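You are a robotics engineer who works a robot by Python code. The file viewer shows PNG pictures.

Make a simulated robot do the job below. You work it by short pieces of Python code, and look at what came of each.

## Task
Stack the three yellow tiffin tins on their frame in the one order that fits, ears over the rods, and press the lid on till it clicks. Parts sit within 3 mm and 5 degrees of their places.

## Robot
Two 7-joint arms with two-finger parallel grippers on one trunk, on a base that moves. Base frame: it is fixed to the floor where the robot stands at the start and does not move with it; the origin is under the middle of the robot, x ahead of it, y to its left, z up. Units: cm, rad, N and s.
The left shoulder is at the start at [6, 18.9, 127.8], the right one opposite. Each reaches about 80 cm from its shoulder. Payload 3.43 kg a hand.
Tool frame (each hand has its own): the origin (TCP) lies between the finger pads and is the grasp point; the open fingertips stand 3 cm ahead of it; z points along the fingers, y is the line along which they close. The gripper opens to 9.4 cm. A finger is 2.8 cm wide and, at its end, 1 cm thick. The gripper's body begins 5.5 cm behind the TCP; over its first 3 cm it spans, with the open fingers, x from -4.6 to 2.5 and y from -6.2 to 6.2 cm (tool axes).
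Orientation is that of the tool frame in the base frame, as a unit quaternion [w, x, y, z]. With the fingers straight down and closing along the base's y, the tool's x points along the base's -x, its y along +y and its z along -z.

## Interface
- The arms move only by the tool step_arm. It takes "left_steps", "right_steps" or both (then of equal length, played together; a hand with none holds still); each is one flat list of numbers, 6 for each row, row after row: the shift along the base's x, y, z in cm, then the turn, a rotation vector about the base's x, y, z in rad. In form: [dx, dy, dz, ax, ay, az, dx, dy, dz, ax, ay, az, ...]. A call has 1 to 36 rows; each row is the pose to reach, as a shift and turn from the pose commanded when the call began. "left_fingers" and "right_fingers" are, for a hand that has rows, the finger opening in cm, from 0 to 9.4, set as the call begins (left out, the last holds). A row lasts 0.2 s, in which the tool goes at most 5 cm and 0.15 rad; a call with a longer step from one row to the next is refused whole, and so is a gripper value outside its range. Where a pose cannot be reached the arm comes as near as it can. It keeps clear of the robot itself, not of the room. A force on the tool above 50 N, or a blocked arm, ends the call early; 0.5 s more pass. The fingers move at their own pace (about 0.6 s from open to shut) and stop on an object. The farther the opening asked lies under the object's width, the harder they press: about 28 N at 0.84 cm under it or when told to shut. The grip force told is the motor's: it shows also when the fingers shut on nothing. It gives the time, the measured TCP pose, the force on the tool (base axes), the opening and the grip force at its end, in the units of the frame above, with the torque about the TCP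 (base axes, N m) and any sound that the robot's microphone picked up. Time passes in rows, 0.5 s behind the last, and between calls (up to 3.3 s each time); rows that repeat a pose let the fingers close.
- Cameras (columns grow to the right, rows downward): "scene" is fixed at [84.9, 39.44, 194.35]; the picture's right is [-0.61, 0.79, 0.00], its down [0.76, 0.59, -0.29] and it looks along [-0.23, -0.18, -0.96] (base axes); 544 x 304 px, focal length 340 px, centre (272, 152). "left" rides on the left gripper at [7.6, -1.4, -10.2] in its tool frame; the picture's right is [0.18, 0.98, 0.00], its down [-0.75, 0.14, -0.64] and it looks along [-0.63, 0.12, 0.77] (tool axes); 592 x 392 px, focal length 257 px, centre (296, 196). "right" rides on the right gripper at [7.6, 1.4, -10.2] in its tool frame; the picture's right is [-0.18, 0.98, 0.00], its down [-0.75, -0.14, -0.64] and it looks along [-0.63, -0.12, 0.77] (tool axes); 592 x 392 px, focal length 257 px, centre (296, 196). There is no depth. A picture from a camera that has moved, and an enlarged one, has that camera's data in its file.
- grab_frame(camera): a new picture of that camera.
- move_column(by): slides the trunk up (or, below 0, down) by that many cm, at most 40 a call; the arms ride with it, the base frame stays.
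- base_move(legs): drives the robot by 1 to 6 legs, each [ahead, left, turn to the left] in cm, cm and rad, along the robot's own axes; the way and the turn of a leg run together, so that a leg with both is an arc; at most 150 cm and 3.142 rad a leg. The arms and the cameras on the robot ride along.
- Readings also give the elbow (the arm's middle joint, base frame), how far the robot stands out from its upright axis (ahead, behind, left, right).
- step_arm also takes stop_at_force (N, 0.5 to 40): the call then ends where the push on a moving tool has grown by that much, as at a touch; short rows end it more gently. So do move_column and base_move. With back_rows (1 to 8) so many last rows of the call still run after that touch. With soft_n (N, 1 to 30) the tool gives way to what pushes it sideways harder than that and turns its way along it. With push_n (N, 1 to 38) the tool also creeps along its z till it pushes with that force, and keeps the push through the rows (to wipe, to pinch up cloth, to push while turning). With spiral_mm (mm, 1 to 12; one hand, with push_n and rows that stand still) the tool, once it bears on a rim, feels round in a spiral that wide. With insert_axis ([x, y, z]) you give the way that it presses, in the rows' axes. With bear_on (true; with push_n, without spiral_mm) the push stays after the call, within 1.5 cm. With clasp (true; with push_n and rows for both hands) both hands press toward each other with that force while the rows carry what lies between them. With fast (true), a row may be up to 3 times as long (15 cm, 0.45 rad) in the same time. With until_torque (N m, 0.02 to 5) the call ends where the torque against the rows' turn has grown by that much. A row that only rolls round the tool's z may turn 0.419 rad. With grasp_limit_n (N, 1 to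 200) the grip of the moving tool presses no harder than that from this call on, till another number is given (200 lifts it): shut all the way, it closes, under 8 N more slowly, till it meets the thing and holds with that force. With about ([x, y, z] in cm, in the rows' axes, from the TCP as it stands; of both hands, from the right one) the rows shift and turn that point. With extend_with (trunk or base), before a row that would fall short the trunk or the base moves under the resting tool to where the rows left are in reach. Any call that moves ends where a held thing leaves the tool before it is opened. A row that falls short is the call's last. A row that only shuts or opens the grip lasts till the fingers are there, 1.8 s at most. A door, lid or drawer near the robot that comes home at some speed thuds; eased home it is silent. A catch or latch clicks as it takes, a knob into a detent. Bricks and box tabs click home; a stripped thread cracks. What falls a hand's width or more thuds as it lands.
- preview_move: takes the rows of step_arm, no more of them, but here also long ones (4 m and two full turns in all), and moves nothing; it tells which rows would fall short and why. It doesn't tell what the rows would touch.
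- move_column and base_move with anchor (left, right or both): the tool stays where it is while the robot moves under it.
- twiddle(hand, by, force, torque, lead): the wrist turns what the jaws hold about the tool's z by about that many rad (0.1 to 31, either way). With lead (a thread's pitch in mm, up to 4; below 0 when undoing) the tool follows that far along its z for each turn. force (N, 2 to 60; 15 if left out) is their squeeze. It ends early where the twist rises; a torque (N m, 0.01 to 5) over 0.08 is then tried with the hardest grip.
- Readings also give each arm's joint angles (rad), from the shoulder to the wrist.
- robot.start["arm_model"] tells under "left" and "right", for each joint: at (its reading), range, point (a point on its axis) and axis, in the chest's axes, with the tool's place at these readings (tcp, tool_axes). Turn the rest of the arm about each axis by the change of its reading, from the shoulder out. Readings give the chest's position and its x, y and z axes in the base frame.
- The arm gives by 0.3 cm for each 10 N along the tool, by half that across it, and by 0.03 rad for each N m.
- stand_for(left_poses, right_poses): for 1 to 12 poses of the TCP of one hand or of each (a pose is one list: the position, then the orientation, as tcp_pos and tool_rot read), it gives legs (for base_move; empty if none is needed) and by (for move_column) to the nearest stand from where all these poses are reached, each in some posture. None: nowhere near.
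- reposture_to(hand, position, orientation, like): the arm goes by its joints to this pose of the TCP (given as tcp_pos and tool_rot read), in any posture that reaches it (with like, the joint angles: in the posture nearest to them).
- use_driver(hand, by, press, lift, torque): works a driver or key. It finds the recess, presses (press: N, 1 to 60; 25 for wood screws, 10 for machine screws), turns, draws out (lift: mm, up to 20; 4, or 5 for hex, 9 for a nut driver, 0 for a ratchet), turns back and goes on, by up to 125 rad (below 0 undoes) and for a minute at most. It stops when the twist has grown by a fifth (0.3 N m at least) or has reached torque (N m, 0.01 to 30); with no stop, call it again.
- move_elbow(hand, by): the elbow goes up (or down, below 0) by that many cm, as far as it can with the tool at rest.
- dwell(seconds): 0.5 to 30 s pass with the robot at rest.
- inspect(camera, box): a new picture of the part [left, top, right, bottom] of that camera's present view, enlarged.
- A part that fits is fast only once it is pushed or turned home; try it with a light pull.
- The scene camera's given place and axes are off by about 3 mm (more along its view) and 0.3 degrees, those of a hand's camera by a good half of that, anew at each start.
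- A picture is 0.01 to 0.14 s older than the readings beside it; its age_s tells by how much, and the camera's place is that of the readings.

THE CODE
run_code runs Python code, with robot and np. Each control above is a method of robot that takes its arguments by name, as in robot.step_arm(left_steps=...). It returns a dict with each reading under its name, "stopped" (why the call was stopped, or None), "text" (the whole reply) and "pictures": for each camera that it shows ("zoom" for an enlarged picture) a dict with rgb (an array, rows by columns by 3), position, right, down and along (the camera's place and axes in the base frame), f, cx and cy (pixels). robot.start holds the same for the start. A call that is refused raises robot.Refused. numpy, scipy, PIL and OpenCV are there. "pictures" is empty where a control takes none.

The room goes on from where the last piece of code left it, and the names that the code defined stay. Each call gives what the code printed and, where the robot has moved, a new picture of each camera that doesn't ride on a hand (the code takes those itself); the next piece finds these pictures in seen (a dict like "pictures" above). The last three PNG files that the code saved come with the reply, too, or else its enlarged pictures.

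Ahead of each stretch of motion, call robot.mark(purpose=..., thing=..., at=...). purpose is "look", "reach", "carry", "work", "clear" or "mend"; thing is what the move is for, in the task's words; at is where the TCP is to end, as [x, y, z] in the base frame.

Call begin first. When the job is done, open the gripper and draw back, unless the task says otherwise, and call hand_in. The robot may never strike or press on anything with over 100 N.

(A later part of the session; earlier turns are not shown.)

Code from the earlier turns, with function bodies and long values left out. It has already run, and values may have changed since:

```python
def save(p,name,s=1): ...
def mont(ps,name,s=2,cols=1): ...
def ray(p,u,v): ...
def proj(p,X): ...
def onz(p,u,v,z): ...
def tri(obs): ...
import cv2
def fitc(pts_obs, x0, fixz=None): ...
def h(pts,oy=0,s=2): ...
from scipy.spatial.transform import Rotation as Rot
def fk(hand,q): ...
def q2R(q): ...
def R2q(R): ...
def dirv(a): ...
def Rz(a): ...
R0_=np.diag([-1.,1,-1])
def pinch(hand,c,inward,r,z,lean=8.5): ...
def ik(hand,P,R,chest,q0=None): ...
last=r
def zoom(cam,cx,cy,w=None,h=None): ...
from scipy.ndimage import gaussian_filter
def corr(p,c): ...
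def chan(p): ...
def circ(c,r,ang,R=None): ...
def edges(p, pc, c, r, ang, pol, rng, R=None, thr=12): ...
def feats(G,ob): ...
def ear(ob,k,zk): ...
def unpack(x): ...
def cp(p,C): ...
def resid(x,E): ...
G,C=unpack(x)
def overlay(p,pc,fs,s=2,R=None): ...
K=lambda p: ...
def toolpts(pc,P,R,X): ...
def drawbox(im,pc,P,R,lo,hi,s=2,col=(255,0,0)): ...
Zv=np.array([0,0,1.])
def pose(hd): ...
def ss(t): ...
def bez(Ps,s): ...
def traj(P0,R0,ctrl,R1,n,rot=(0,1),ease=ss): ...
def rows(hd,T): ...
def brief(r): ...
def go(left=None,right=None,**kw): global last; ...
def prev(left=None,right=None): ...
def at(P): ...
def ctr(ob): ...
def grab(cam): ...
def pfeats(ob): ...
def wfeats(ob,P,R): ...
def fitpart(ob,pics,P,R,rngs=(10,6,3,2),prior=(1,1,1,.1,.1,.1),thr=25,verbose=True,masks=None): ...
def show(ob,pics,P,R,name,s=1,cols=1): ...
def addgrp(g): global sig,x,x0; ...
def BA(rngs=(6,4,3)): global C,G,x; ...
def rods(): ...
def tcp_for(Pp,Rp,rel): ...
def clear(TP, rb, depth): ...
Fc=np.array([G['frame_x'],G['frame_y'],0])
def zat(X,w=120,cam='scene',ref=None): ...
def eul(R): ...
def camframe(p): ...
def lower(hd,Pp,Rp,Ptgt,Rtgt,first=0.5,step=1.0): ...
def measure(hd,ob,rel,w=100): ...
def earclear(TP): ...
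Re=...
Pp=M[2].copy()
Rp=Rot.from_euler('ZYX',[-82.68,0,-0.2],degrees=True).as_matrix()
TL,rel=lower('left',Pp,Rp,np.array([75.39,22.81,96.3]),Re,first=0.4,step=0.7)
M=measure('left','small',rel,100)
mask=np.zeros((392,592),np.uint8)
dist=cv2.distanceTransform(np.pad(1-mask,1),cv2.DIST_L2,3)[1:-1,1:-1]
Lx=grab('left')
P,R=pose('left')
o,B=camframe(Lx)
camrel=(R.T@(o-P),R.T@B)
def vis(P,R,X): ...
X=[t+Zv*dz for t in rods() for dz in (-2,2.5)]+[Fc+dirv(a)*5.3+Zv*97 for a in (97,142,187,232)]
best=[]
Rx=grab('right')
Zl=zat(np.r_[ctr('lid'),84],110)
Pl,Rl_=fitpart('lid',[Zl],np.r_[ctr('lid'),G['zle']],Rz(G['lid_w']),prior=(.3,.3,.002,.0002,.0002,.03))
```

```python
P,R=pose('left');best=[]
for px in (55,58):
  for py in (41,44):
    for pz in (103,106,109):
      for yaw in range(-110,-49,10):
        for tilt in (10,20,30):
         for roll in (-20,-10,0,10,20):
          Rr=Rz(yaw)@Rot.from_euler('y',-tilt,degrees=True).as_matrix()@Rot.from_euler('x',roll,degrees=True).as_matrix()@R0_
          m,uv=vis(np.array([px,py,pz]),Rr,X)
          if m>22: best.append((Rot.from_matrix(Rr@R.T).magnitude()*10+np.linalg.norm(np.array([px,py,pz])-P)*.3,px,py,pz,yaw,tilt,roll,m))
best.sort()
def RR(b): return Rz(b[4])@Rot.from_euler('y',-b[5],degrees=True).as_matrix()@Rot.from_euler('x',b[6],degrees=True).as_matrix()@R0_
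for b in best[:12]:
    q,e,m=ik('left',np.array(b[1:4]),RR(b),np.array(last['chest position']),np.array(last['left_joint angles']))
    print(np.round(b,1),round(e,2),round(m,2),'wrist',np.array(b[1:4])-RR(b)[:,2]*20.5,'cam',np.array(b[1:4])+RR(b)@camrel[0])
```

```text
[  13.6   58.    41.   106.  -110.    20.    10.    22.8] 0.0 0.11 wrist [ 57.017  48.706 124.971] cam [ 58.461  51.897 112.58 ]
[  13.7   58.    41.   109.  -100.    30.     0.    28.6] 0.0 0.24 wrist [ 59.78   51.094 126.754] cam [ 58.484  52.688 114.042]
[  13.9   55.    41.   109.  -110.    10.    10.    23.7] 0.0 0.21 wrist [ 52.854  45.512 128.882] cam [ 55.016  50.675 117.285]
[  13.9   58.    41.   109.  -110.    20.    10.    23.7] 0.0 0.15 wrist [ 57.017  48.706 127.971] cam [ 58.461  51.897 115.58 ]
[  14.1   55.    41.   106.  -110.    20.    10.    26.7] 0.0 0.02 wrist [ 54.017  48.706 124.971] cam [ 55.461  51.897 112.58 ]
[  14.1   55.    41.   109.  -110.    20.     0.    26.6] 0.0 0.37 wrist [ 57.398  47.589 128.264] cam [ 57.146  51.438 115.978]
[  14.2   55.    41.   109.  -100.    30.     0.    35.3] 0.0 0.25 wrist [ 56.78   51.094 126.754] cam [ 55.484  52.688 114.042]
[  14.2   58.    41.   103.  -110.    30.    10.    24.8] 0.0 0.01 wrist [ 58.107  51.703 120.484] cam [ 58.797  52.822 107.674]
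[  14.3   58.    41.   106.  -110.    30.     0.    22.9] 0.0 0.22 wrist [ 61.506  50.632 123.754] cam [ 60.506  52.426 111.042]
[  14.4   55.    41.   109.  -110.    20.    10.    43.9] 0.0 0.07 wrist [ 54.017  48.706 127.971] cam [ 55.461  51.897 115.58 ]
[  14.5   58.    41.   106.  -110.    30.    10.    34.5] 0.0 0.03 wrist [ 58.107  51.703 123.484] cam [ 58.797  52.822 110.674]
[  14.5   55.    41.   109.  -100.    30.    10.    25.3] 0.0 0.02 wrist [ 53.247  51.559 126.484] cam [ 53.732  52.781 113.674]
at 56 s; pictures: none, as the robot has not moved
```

```python
b=(0,53.5,40,108,-100,28,0);Pr=np.array(b[1:4],float);Rr=RR(b);print(vis(Pr,Rr,X)[0],ik('left',Pr,Rr,np.array(last['chest position']),np.array(last['left_joint angles']))[1:])
P0,R0=pose('left')
TL=traj(P0,R0,[P0-R0[:,2]*8,P0-R0[:,2]*10+[-3,1,0],Pr+[6,-7,1],Pr],Rr,14,rot=(.35,1))
for P,R in TL: print(P,P+R[:,2]*3)
t=prev(TL)
if 'every row is in reach' in t:
    robot.mark(purpose='clear',thing='smallest yellow tiffin tin',at=at(Pr))
    r=go([pose('left')],left_fingers=3.4)
    r=go(TL)
    Zx=zat(Fc+Zv*95,95);Psm,Rsm=fitpart('small',[Zx],Fc+Zv*96.53,Re,prior=(.3,.3,.3,.02,.02,.03))
    Lx=grab('left');Lz=zat(Fc+Zv*93,200,'left',Lx)
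    Psm2,Rsm2=fitpart('small',[Lz],Psm,Rsm,prior=(.3,.3,.3,.02,.02,.03),thr=15)
    show('small',[Zx],Psm,Rsm,'a.png');show('small',[Lx,Lz],Psm2,Rsm2,'b.png')
```

```text
26.199299 (np.float64(0.00131237055878153), np.float64(0.23863850829148214))
[70.669 22.01  98.036] [70.321 21.955 95.057]
[70.756 22.054 99.234] [70.408 21.999 96.255]
[ 70.734  22.192 100.868] [70.385 22.137 97.889]
[ 70.417  22.542 102.634] [70.068 22.487 99.654]
[ 69.63   23.266 104.294] [ 69.283  23.205 101.314]
[ 68.262  24.515 105.702] [ 67.935  24.361 102.724]
[ 66.313  26.355 106.796] [ 66.012  26.063 103.826]
[ 63.91   28.722 107.568] [ 63.636  28.26  104.616]
[ 61.291  31.409 108.04 ] [ 61.039  30.758 105.123]
[ 58.746  34.116 108.257] [ 58.509  33.273 105.387]
[ 56.546  36.531 108.276] [ 56.315  35.506 105.466]
[ 54.883  38.405 108.177] [ 54.65   37.221 105.43 ]
[ 53.854  39.588 108.055] [ 53.615  38.281 105.366]
[ 53.5  40.  108. ] [ 53.255  38.613 105.351]
left 14 rows, max step 3.78 cm 0.082 rad
every row is in reach
left 1 rows, max step 0.00 cm 0.000 rad
t 56.7 stopped None
left_tcp_pos: [70.56, 22.13, 97.39]
left_tool_rot: [-0.04, 0.654, 0.754, -0.045]
left_contact_force: [-1.1, 0.1, 0.0]
left_mean force: [0.06, -0.02, -0.29]
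left_moment: [0.0, 0.01, -0.03]
left_finger_gap: 3.4
left_gripper_force: 0.0
right_tcp_pos: [54.22, -0.46, 97.43]
right_tool_rot: [-0.001, -0.383, 0.924, 0.001]
right_contact_force: [-0.5, 0.0, 1.3]
right_mean force: [-0.17, -0.04, 0.35]
right_moment: [-0.04, 0.0, 0.02]
right_finger_gap: 3.36
right_gripper_force: 0.0
left 14 rows, max step 3.78 cm 0.082 rad
t 59.8 stopped None
left_tcp_pos: [53.63, 39.98, 108.13]
left_tool_rot: [0.157, 0.743, 0.623, -0.187]
left_contact_force: [-0.5, 0.5, 0.4]
left_moment: [0.04, 0.0, -0.01]
left_finger_gap: 3.4
left_gripper_force: 0.0
right_tcp_pos: [54.23, -0.3, 97.6]
right_tool_rot: [0.0, -0.383, 0.924, 0.0]
right_contact_force: [-0.6, -0.4, 0.1]
right_moment: [-0.03, -0.04, -0.01]
right_finger_gap: 3.36
right_gripper_force: 0.0
small P [75.389 22.801 96.468] yaw/pitch/roll [-82.624  -0.399  -0.446] n [[111, 65, 30, 13, 25, 8]] med 0.15
small P [75.362 22.583 96.602] yaw/pitch/roll [-82.767  -0.349   0.093] n [[115, 90, 22, 12, 30, 11]] med 0.11
at 60 s; pictures: scene, a.png, b.png
```

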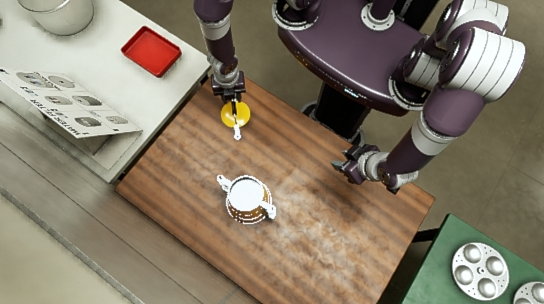

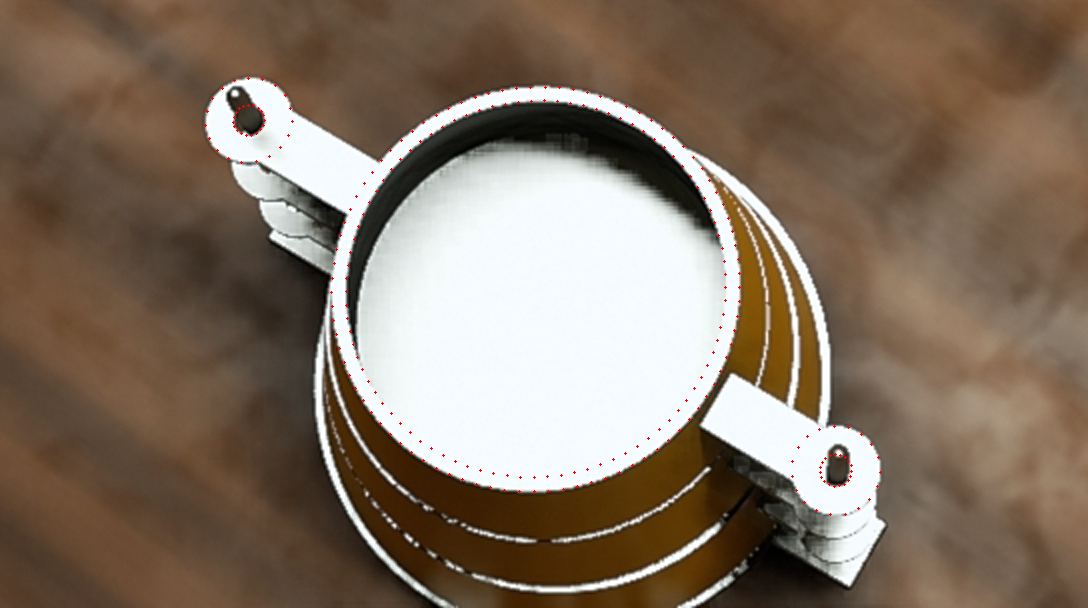

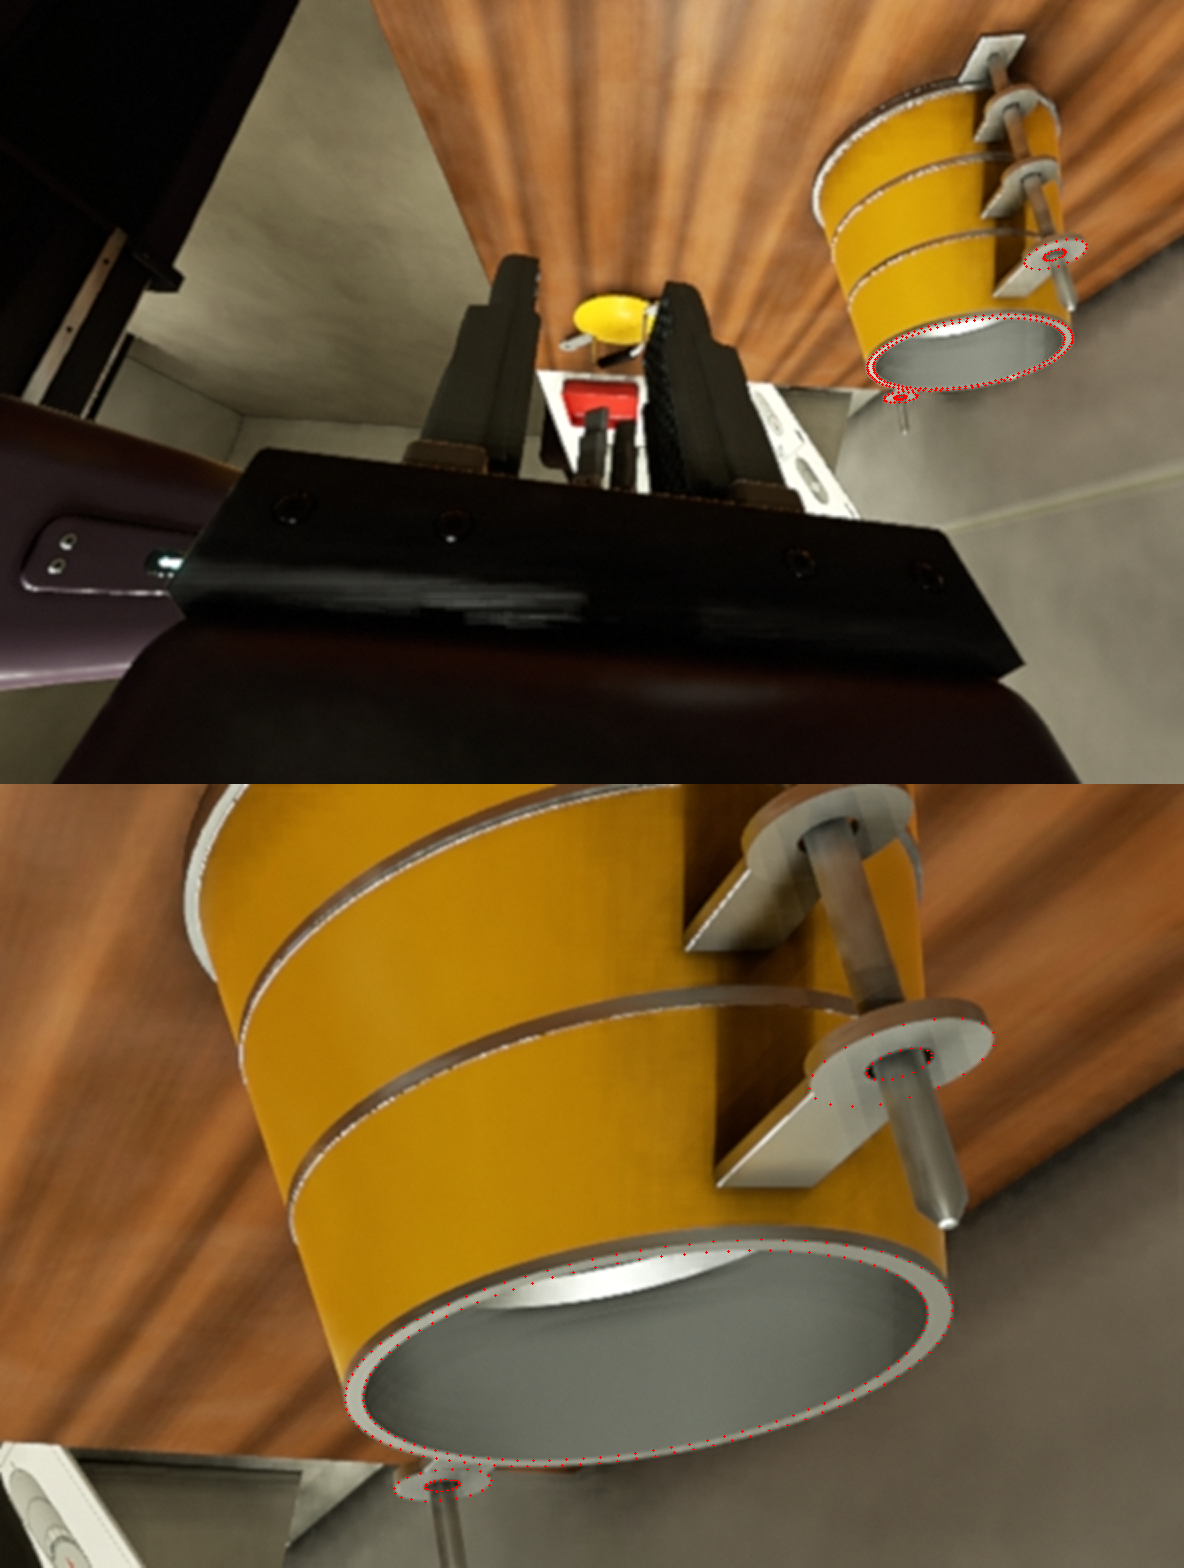

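```python
Zl=zat(np.r_[ctr('lid'),84],110)
Pl,Rl_=fitpart('lid',[Zl],Pl,Rl_,prior=(.3,.3,.002,.0002,.0002,.03))
Rx=grab('right')
Pl2,Rl2=fitpart('lid',[Rx],Pl,Rl_,prior=(.3,.3,.002,.0002,.0002,.0002))
Pg=np.array([54.22,-0.56,88.45]);Rg=Rz(45.05)@R0_
if np.linalg.norm(Pl[:2]-Pg[:2])<0.15:
    P0,R0=pose('right');TR=traj(P0,R0,[Pg+Zv*4,Pg],Rg,6)
    robot.mark(purpose='reach',thing='lid',at=at(Pg))
    r=go(right=TR)
    Rx=grab('right');Zl=zat(np.r_[ctr('lid'),84],110)
    Pl,Rl_=fitpart('lid',[Zl],Pl,Rl_,prior=(.3,.3,.002,.0002,.0002,.03))
    show('lid',[Zl,Rx],Pl,Rl_,'a.png')
```

```text
lid P [54.23  -0.585 83.563] yaw/pitch/roll [45.056 -0.    -0.   ] n [[30, 15, 0, 0]] med 0.14
lid P [54.268 -0.398 83.563] yaw/pitch/roll [45.056 -0.    -0.   ] n [[30, 15, 0, 0]] med 0.12
right 6 rows, max step 2.27 cm 0.000 rad
t 61.6 stopped None
left_tcp_pos: [53.62, 39.96, 108.16]
left_tool_rot: [0.157, 0.742, 0.624, -0.185]
left_contact_force: [-1.0, 0.0, 0.1]
left_moment: [-0.01, 0.0, 0.01]
left_finger_gap: 3.4
left_gripper_force: 0.1
right_tcp_pos: [54.22, -0.66, 88.36]
right_tool_rot: [0.0, -0.383, 0.924, 0.0]
right_contact_force: [-0.2, 0.3, 0.4]
right_moment: [-0.01, -0.01, 0.01]
right_finger_gap: 3.36
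right_gripper_force: 0.0
lid P [54.23  -0.585 83.563] yaw/pitch/roll [45.055 -0.    -0.   ] n [[30, 15, 0, 0]] med 0.13
at 62 s; pictures: scene, a.png
```

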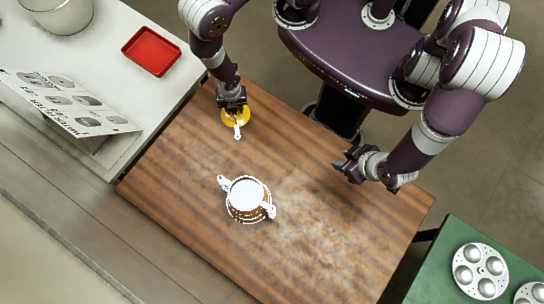

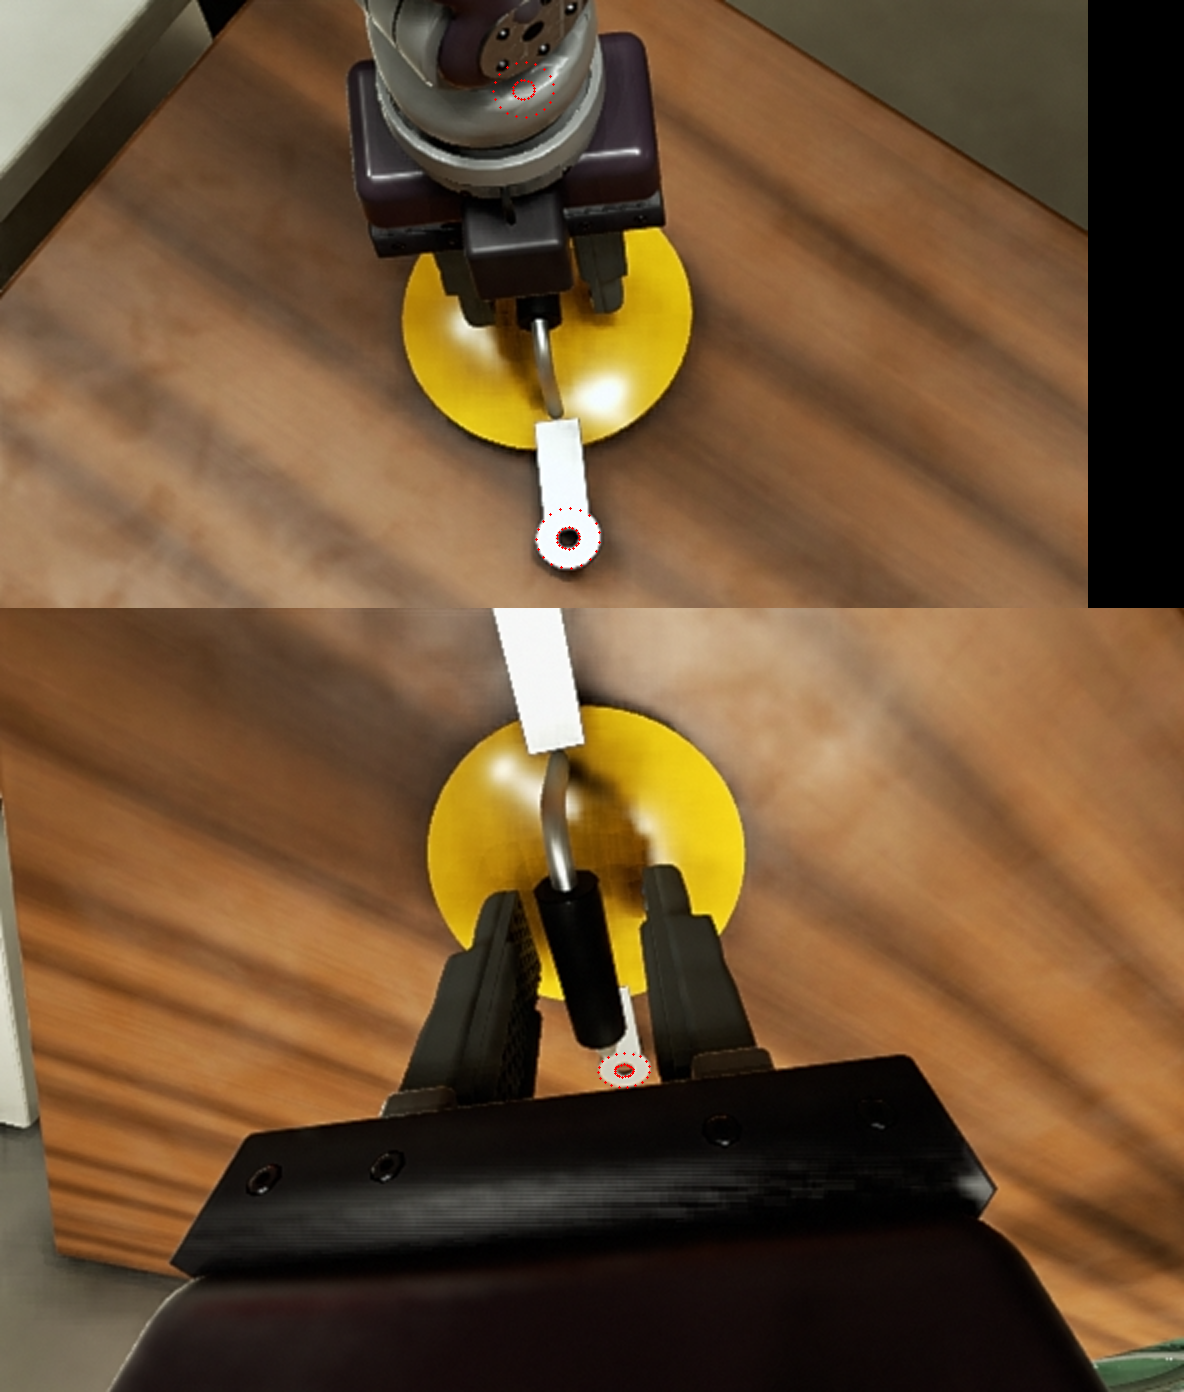

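```python
r=go(right=[pose('right')],right_fingers=0)
_edges=edges
def edges(p,pc,c,r,ang,pol,rng,R=None,thr=12):
    if pol==2:
        if '_y' not in p:
            a=np.asarray(p['rgb'],float);p['_y']=gaussian_filter(a[...,1]-a[...,2],0.6)
        return _edges({'_g':p['_y']},pc,c,r,ang,1,rng,R,thr)
    return _edges(p,pc,c,r,ang,pol,rng,R,thr)
_pfeats=pfeats
LE=[-0.49,5.21]
def pfeats(ob):
    f=_pfeats(ob)
    if ob=='lid':
        a=np.radians(np.r_[np.linspace(15,165,40),np.linspace(195,345,40)]);f=f+[(Zv*LE[0],LE[1],a,2)]
    return f
Rx=grab('right');RxL=Rx;Zl=zat(np.r_[ctr('lid'),84],110)
Pt,Rt=fitpart('lid',[Zl],Pl,Rl_,prior=(.3,.3,.002,.0002,.0002,.03))
Ph,Rh=fitpart('lid',[Rx],Pt,Rt,prior=(.3,.3,.1,.01,.01,.01))
show('lid',[Zl,Rx],Pt,Rt,'a.png')
P,R=pose('right');rel=(R.T@(Pt-P),R.T@Rt);print(rel[0])
Re=Rz(G['frame_w']);Lc=np.array([75.38,22.82,0]);Pe=Lc+Zv*101.3
TP=traj(Pt,Rt,[Pt+Zv*13,Pt+[3,3,23],Lc+[-6,-6,106],Lc+Zv*105,Lc+Zv*103.5,Pe],Re,20,rot=(.1,.8))
print(clear(TP,5.3,1.5),earclear(TP))
for P,R in TP: print(P,eul(R))
TR=[tcp_for(P,R,rel) for P,R in TP]
t=prev(right=TR)
```

```text
right 1 rows, max step 0.00 cm 0.000 rad
t 62.1 stopped None
left_tcp_pos: [53.62, 39.96, 108.15]
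left_tool_rot: [0.157, 0.742, 0.624, -0.185]
left_contact_force: [0.3, 0.4, -0.5]
left_mean force: [0.05, 0.15, -0.06]
left_moment: [-0.02, 0.01, 0.01]
left_finger_gap: 3.4
left_gripper_force: 0.0
right_tcp_pos: [54.18, -0.68, 88.47]
right_tool_rot: [0.0, -0.383, 0.924, 0.0]
right_contact_force: [-0.6, 0.5, 0.6]
right_mean force: [-0.08, -0.3, 0.91]
right_moment: [-0.03, -0.02, -0.02]
right_finger_gap: 1.56
right_gripper_force: 28.1
lid P [54.214 -0.564 83.563] yaw/pitch/roll [45.046 -0.    -0.   ] n [[30, 15, 0, 0, 56]] med 0.09
lid P [54.248 -0.579 83.576] yaw/pitch/roll [44.871 -0.301  0.147] n [[6, 0, 0, 0, 62]] med 0.08
[-0.106  0.058  4.907]
2.647994924296924 2.2393317834899733
[54.216 -0.561 84.126] [45.046 -0.    -0.   ]
[54.252 -0.525 85.708] [45.046 -0.    -0.   ]
[54.403 -0.366 88.105] [46.996 -0.    -0.   ]
[54.804  0.066 91.047] [49.768 -0.    -0.   ]
[55.611  0.95  94.218] [53.227 -0.    -0.   ]
[56.954  2.441 97.289] [57.233 -0.    -0.   ]
[58.883  4.599 99.978] [61.651 -0.    -0.   ]
[ 61.328   7.342 102.088] [66.344 -0.    -0.   ]
[ 64.101  10.449 103.538] [71.173 -0.    -0.   ]
[ 66.932  13.61  104.354] [76.002 -0.    -0.   ]
[ 69.544  16.505 104.64 ] [80.695 -0.    -0.   ]
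[ 71.714  18.889 104.534] [85.113 -0.    -0.   ]
[ 73.327  20.641 104.174] [89.12 -0.   -0.  ]
[ 74.384  21.774 103.673] [92.578 -0.    -0.   ]
[ 74.979  22.404 103.115] [95.351 -0.    -0.   ]
[ 75.256  22.693 102.563] [97.301  0.     0.   ]
[ 75.354  22.794 102.064] [97.301  0.     0.   ]
[ 75.377  22.817 101.661] [97.301  0.     0.   ]
[ 75.38   22.82  101.395] [97.301  0.     0.   ]
[ 75.38  22.82 101.3 ] [97.301  0.     0.   ]
right 20 rows, max step 4.42 cm 0.084 rad
every row is in reach
at 62 s; pictures: scene, a.png
```

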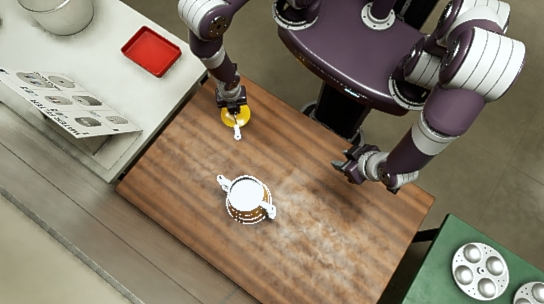

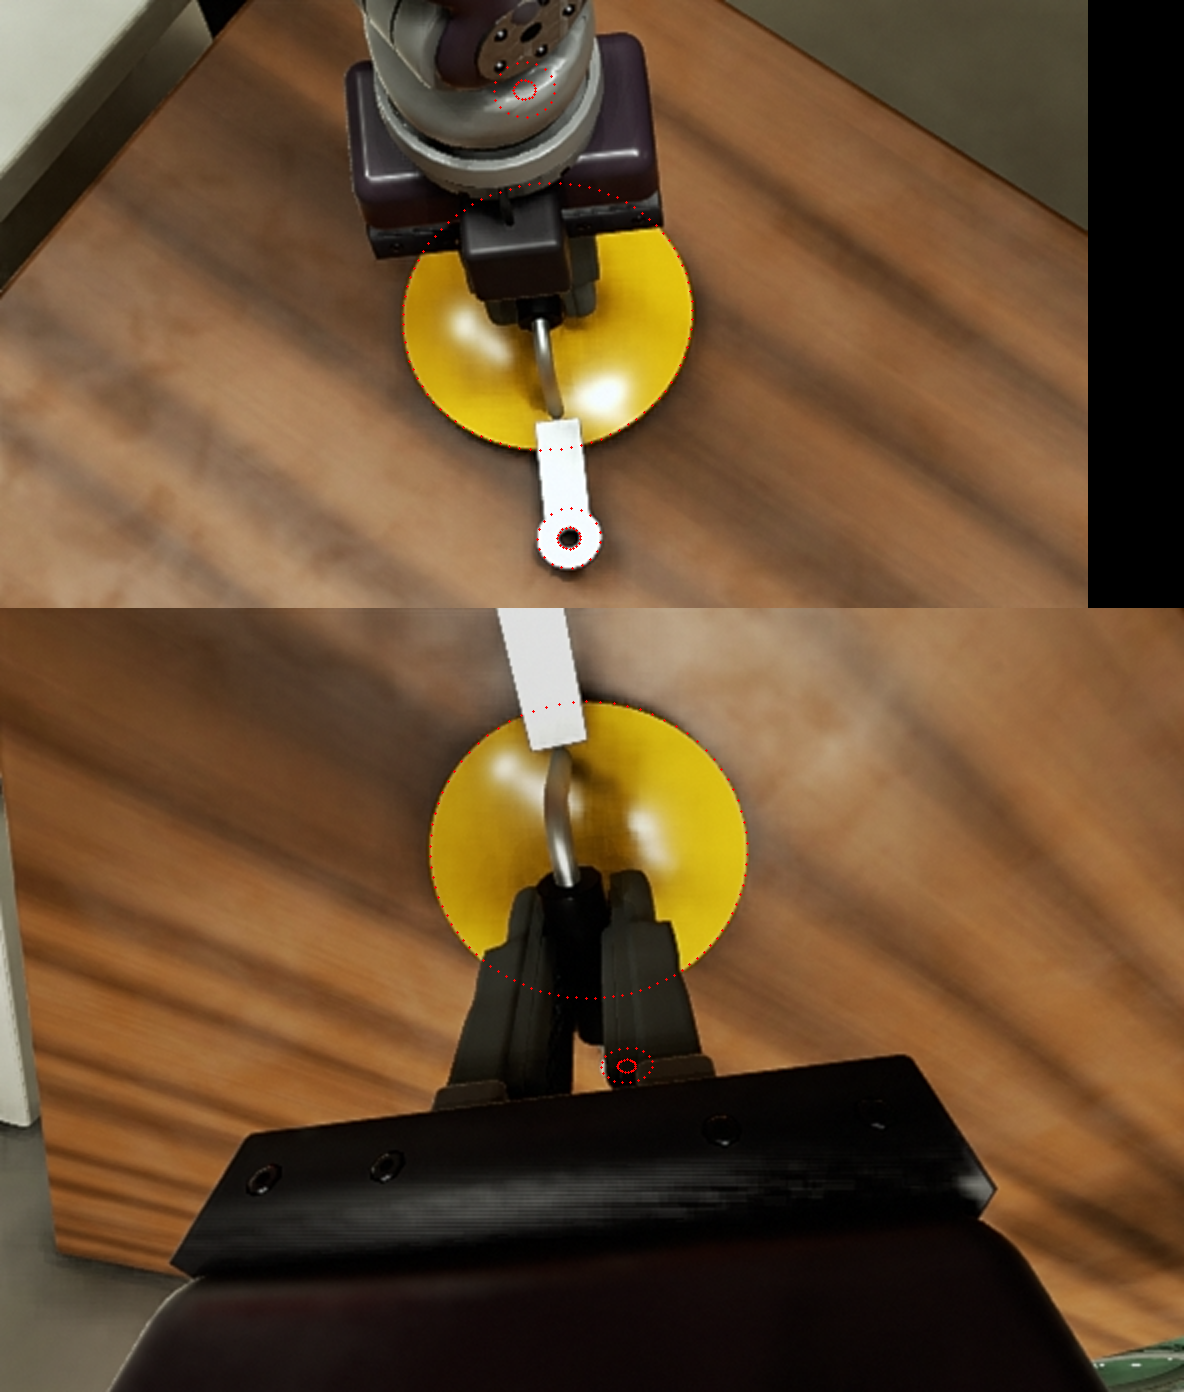

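```python
robot.mark(purpose='carry',thing='lid',at=at(tcp_for(Lc+Zv*98.4,Re,rel)[0]))
r=go(right=TR)
P,R=pose('right');Pt,Rt=P+R@rel[0],R@rel[1];print('predicted',Pt,eul(Rt))
Rx=grab('right');Lx=grab('left');Zx=zat(Pt,95);Lz=zat(Fc+Zv*98.5,170,'left',Lx)
Ph,Rh=fitpart('lid',[Rx],Pt,Rt,prior=(.3,.3,.1,.01,.01,.01))
Ps,Rs=fitpart('lid',[Zx],Pt,Rt,prior=(.3,.3,.1,.005,.005,.01))
im=overlay(Zx,K(Zx),wfeats('lid',Ps,Rs),R=Rs,s=2.5)['rgb']
for t in rods():
    u,v=proj(K(Zx),t)*2.5;cv2.drawMarker(im,(int(u),int(v)),(0,255,0),cv2.MARKER_CROSS,5,1)
save({'rgb':im},'a.png');show('lid',[Rx],Ph,Rh,'b.png');show('lid',[Lz],Ps,Rs,'c.png')
```

```text
right 20 rows, max step 4.42 cm 0.084 rad
t 67.5 stopped None
left_tcp_pos: [53.74, 40.02, 108.09]
left_tool_rot: [0.157, 0.742, 0.624, -0.185]
left_contact_force: [0.3, 0.4, -0.2]
left_moment: [0.0, 0.0, 0.01]
left_finger_gap: 3.4
left_gripper_force: 0.1
right_tcp_pos: [75.36, 22.64, 106.22]
right_tool_rot: [-0.002, 0.751, -0.66, 0.0]
right_contact_force: [-0.3, -1.1, -1.4]
right_moment: [0.0, 0.03, -0.03]
right_finger_gap: 1.51
right_gripper_force: 27.6
predicted [ 75.302  22.752 101.313] [97.398 -0.151 -0.172]
lid P [ 75.689  22.682 101.133] yaw/pitch/roll [97.334 -0.211 -1.063] n [[7, 0, 0, 0, 55]] med 0.09
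lid P [ 75.53   22.639 101.135] yaw/pitch/roll [97.372 -0.075 -0.205] n [[16, 4, 20, 7, 46]] med 0.18
at 68 s; pictures: scene, a.png, b.png, c.png
```

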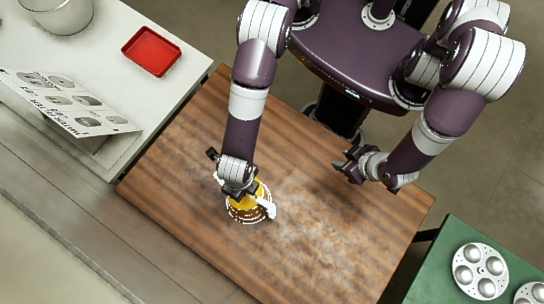

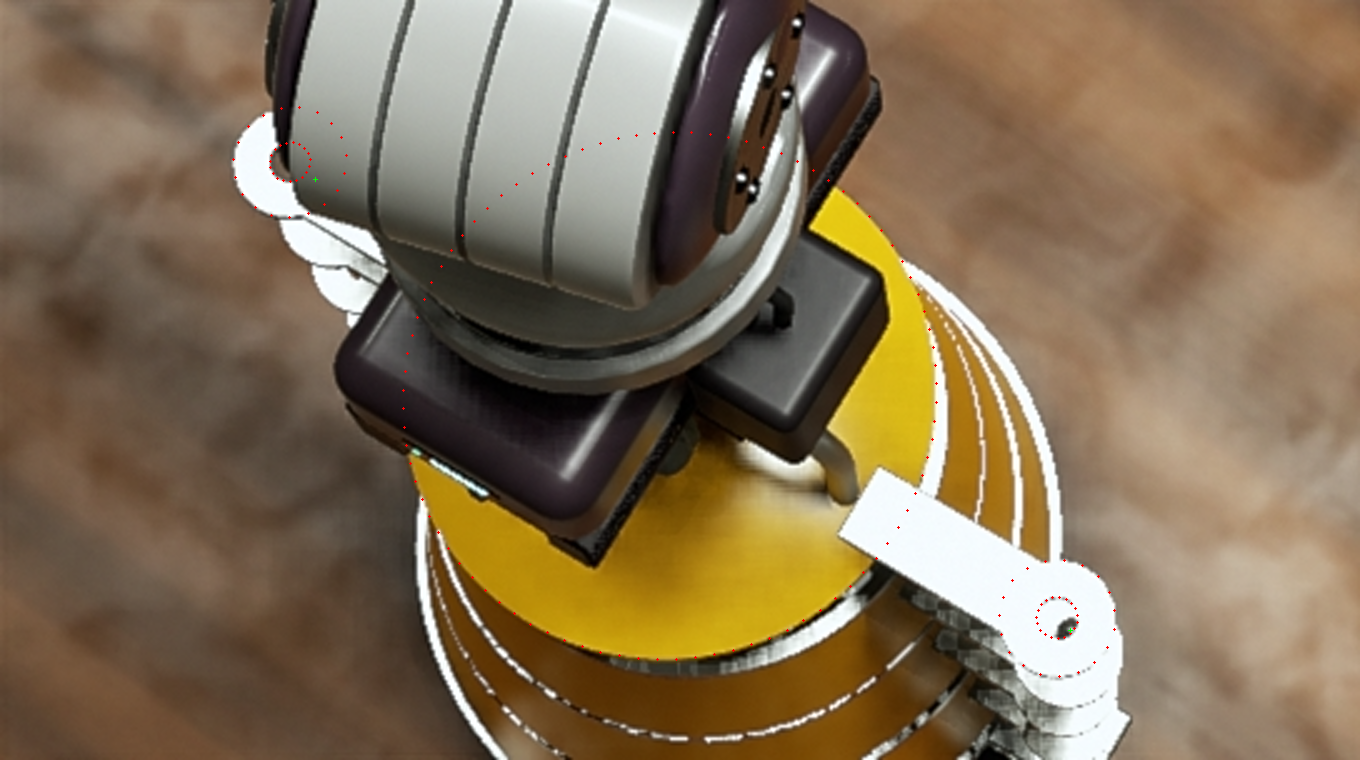

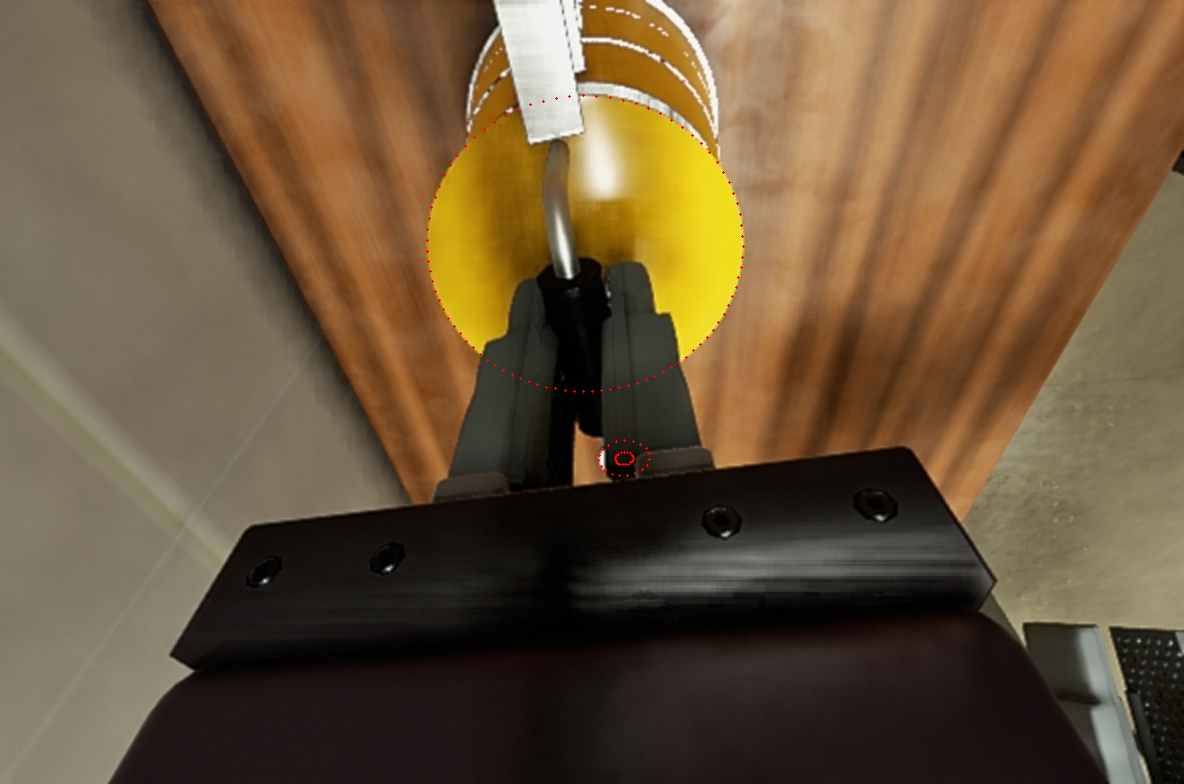

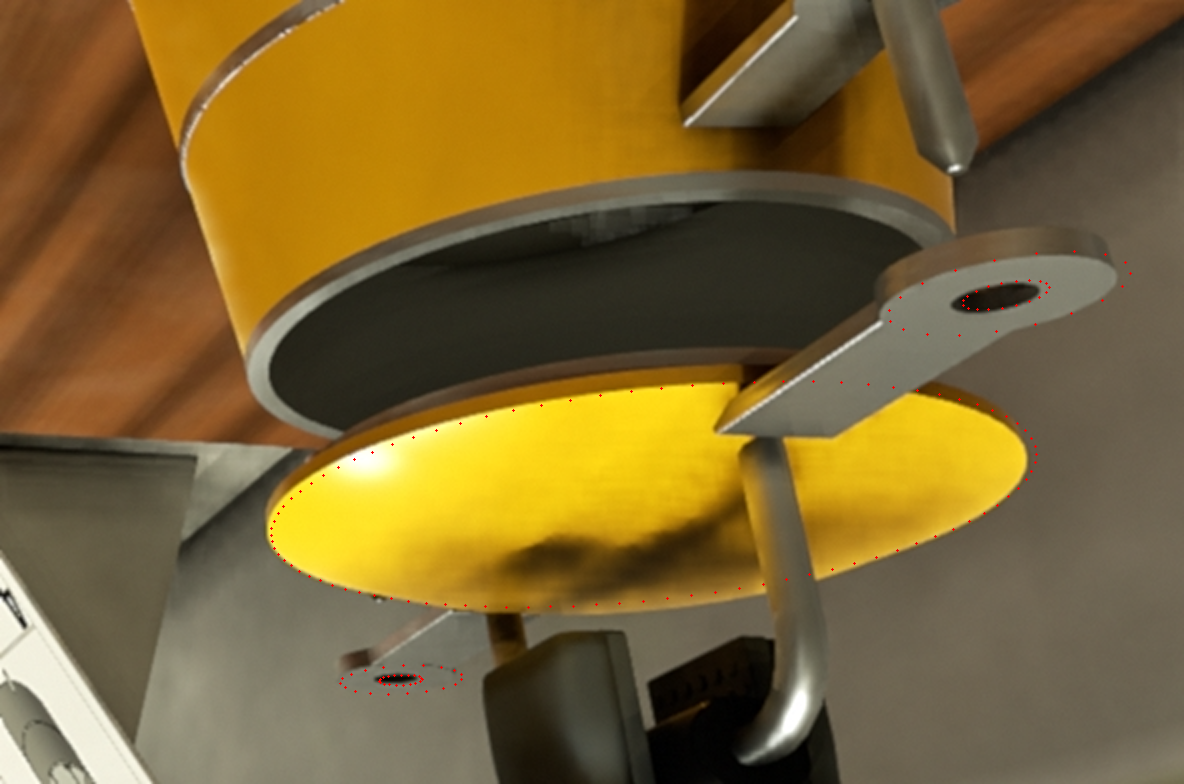

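```python
Psm0=np.array([75.395,22.79,96.53]);Rsm0=Rz(-82.64)
def selfcal(cen=97.3,w=215,init=np.array([0,-.2,.08])):
    Lx=grab('left');Lw=zat(Fc+Zv*cen,w,'left',Lx)
    Pq,Rq=fitpart('small',[Lw],Psm0+init,Rsm0,rngs=(6,4,3,2),prior=(.3,.3,.3,.002,.002,.002),thr=12)
    off=Pq-Psm0;Lw['position']=np.array(Lw['position'])-off;Lw['off']=off;print('offset',off)
    return Lw
Lw=selfcal()
Pj,Rj=fitpart('lid',[Zx,Lw],Ps,Rs,rngs=(4,3,2),prior=(.3,.3,.3,.02,.02,.02),thr=15)
Pk,Rk=fitpart('lid',[Lw],Ps,Rs,rngs=(4,3,2),prior=(.3,.3,.3,.02,.02,.02),thr=15)
def showboth(Lw,Pj,Rj,name):
    im=overlay(Lw,K(Lw),wfeats('lid',Pj,Rj),R=Rj,s=2.5)['rgb']
    for c,rr,*_ in wfeats('small',Psm0,Rsm0):
        for u,v in proj(K(Lw),circ(c,rr,np.linspace(0,2*np.pi,90 if rr>2 else 20))): cv2.circle(im,(int(u*2.5),int(v*2.5)),1,(0,0,255),-1)
    for t in rods():
        u,v=proj(K(Lw),t)*2.5;cv2.drawMarker(im,(int(u),int(v)),(0,255,0),cv2.MARKER_CROSS,5,1)
    save({'rgb':im},name)
showboth(Lw,Pj,Rj,'a.png')
```

```text
small P [75.402 22.626 96.393] yaw/pitch/roll [-82.605  -0.006   0.017] n [[44, 63, 6, 0, 28, 10]] med 0.11
offset [ 0.007 -0.164 -0.137]
lid P [ 75.533  22.644 101.203] yaw/pitch/roll [97.359 -0.23  -1.023] n [[22, 8, 20, 7, 48], [24, 15, 3, 14, 58]] med 0.21
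lid P [ 75.574  22.585 101.178] yaw/pitch/roll [97.21  -0.153 -1.08 ] n [[24, 15, 3, 15, 58]] med 0.16
at 68 s; pictures: a.png
```

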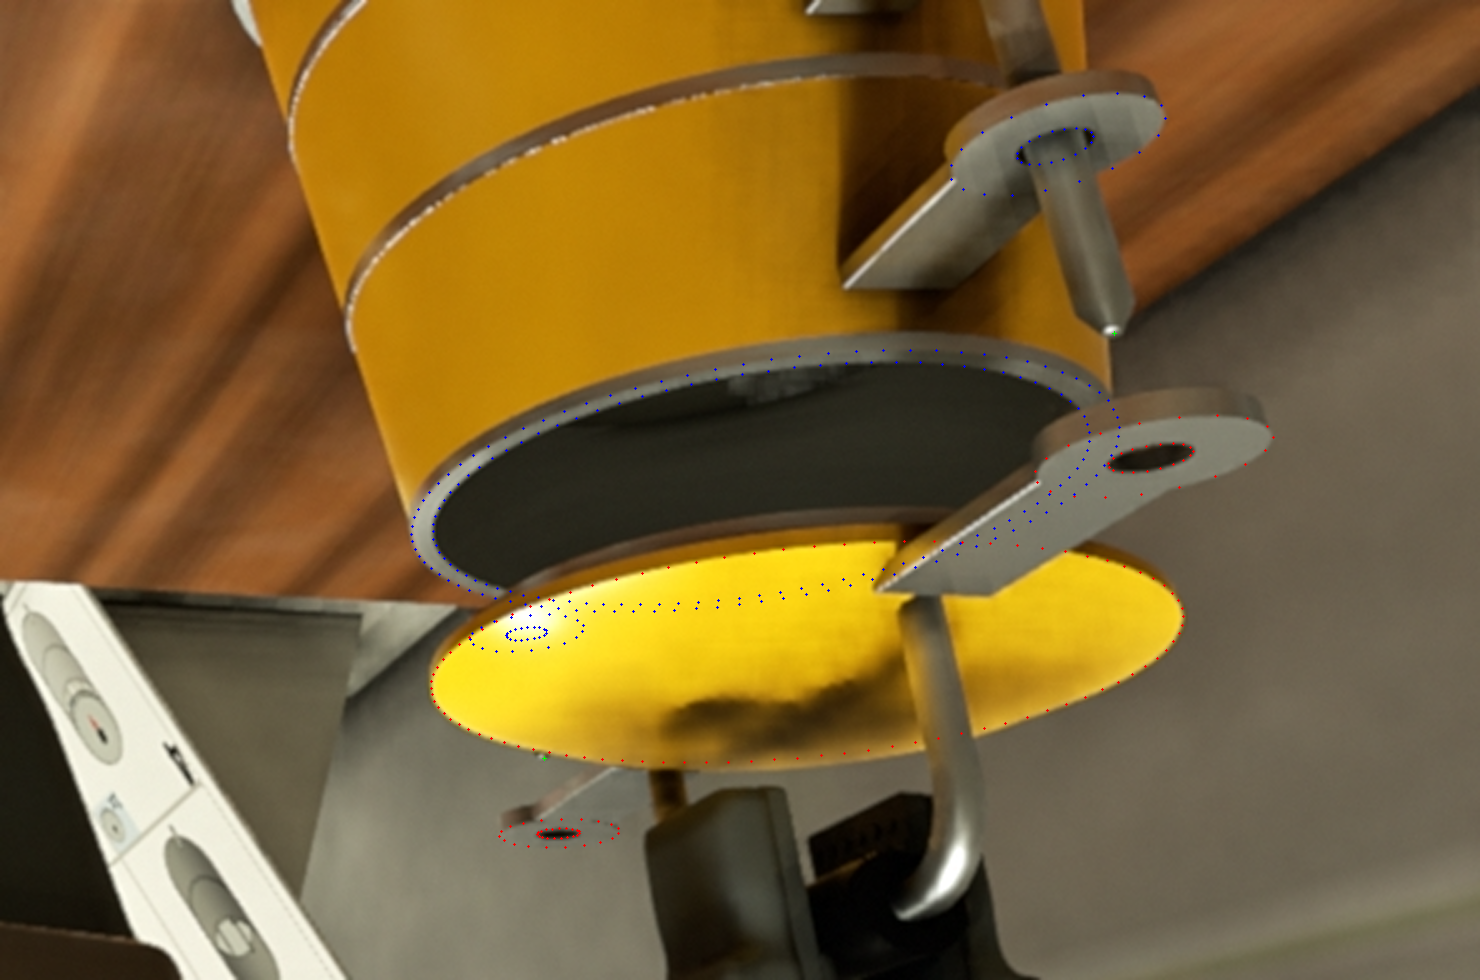

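```python
Rp=Rot.from_euler('ZYX',[97.34,-0.18,-1.0],degrees=True).as_matrix();Re=Rz(97.33)
TR,rel=lower('right',Pj,Rp,np.array([75.39,22.805,98.1]),Re,first=0.6,step=0.5)
r=go(right=TR,stop_at_force=4)
def lidlook():
    P,R=pose('right');Pt,Rt=P+R@rel[0],R@rel[1];print('predicted',Pt,eul(Rt))
    Zx=zat(Pt,95);Lw=selfcal(96.5)
    Pj,Rj=fitpart('lid',[Zx,Lw],Pt,Rt,rngs=(8,5,3,2),prior=(.3,.3,.3,.02,.02,.02),thr=15)
    showboth(Lw,Pj,Rj,'a.png');show('lid',[Zx],Pj,Rj,'b.png')
    return Pj,Rj
Pj,Rj=lidlook()
```

```text
right 10 rows, max step 0.50 cm 0.011 rad
t 70.0 stopped stopped in row 10 (right hand): the force on the tool changed by as much as was asked; the commanded pose now lies on the row's line, as far along as the tool got
left_tcp_pos: [53.73, 40.01, 108.09]
left_tool_rot: [0.157, 0.742, 0.624, -0.185]
left_contact_force: [-0.6, -0.1, -0.4]
left_moment: [0.02, 0.01, -0.06]
left_finger_gap: 3.4
left_gripper_force: 0.1
right_tcp_pos: [75.41, 22.82, 103.44]
right_tool_rot: [0.006, 0.751, -0.66, -0.005]
right_contact_force: [-1.2, -0.1, -0.3]
right_moment: [-0.01, 0.04, -0.01]
right_finger_gap: 1.51
right_gripper_force: 28.0
stopped in row 10 (right hand): the force on the tool changed by as much as was asked; the commanded pose now lies on the row's line, as far along as the tool got
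predicted [75.493 22.797 98.421] [97.339 -0.004  0.067]
small P [75.058 23.155 97.14 ] yaw/pitch/roll [-80.817  -0.049   0.377] n [[60, 9, 0, 3, 2, 0]] med 0.12
offset [-0.337  0.365  0.61 ]
lid P [75.37  22.823 98.158] yaw/pitch/roll [97.44   0.407 -1.16 ] n [[28, 13, 14, 3, 46], [9, 4, 0, 1, 17]] med 0.21
at 70 s; pictures: scene, a.png, b.png
```

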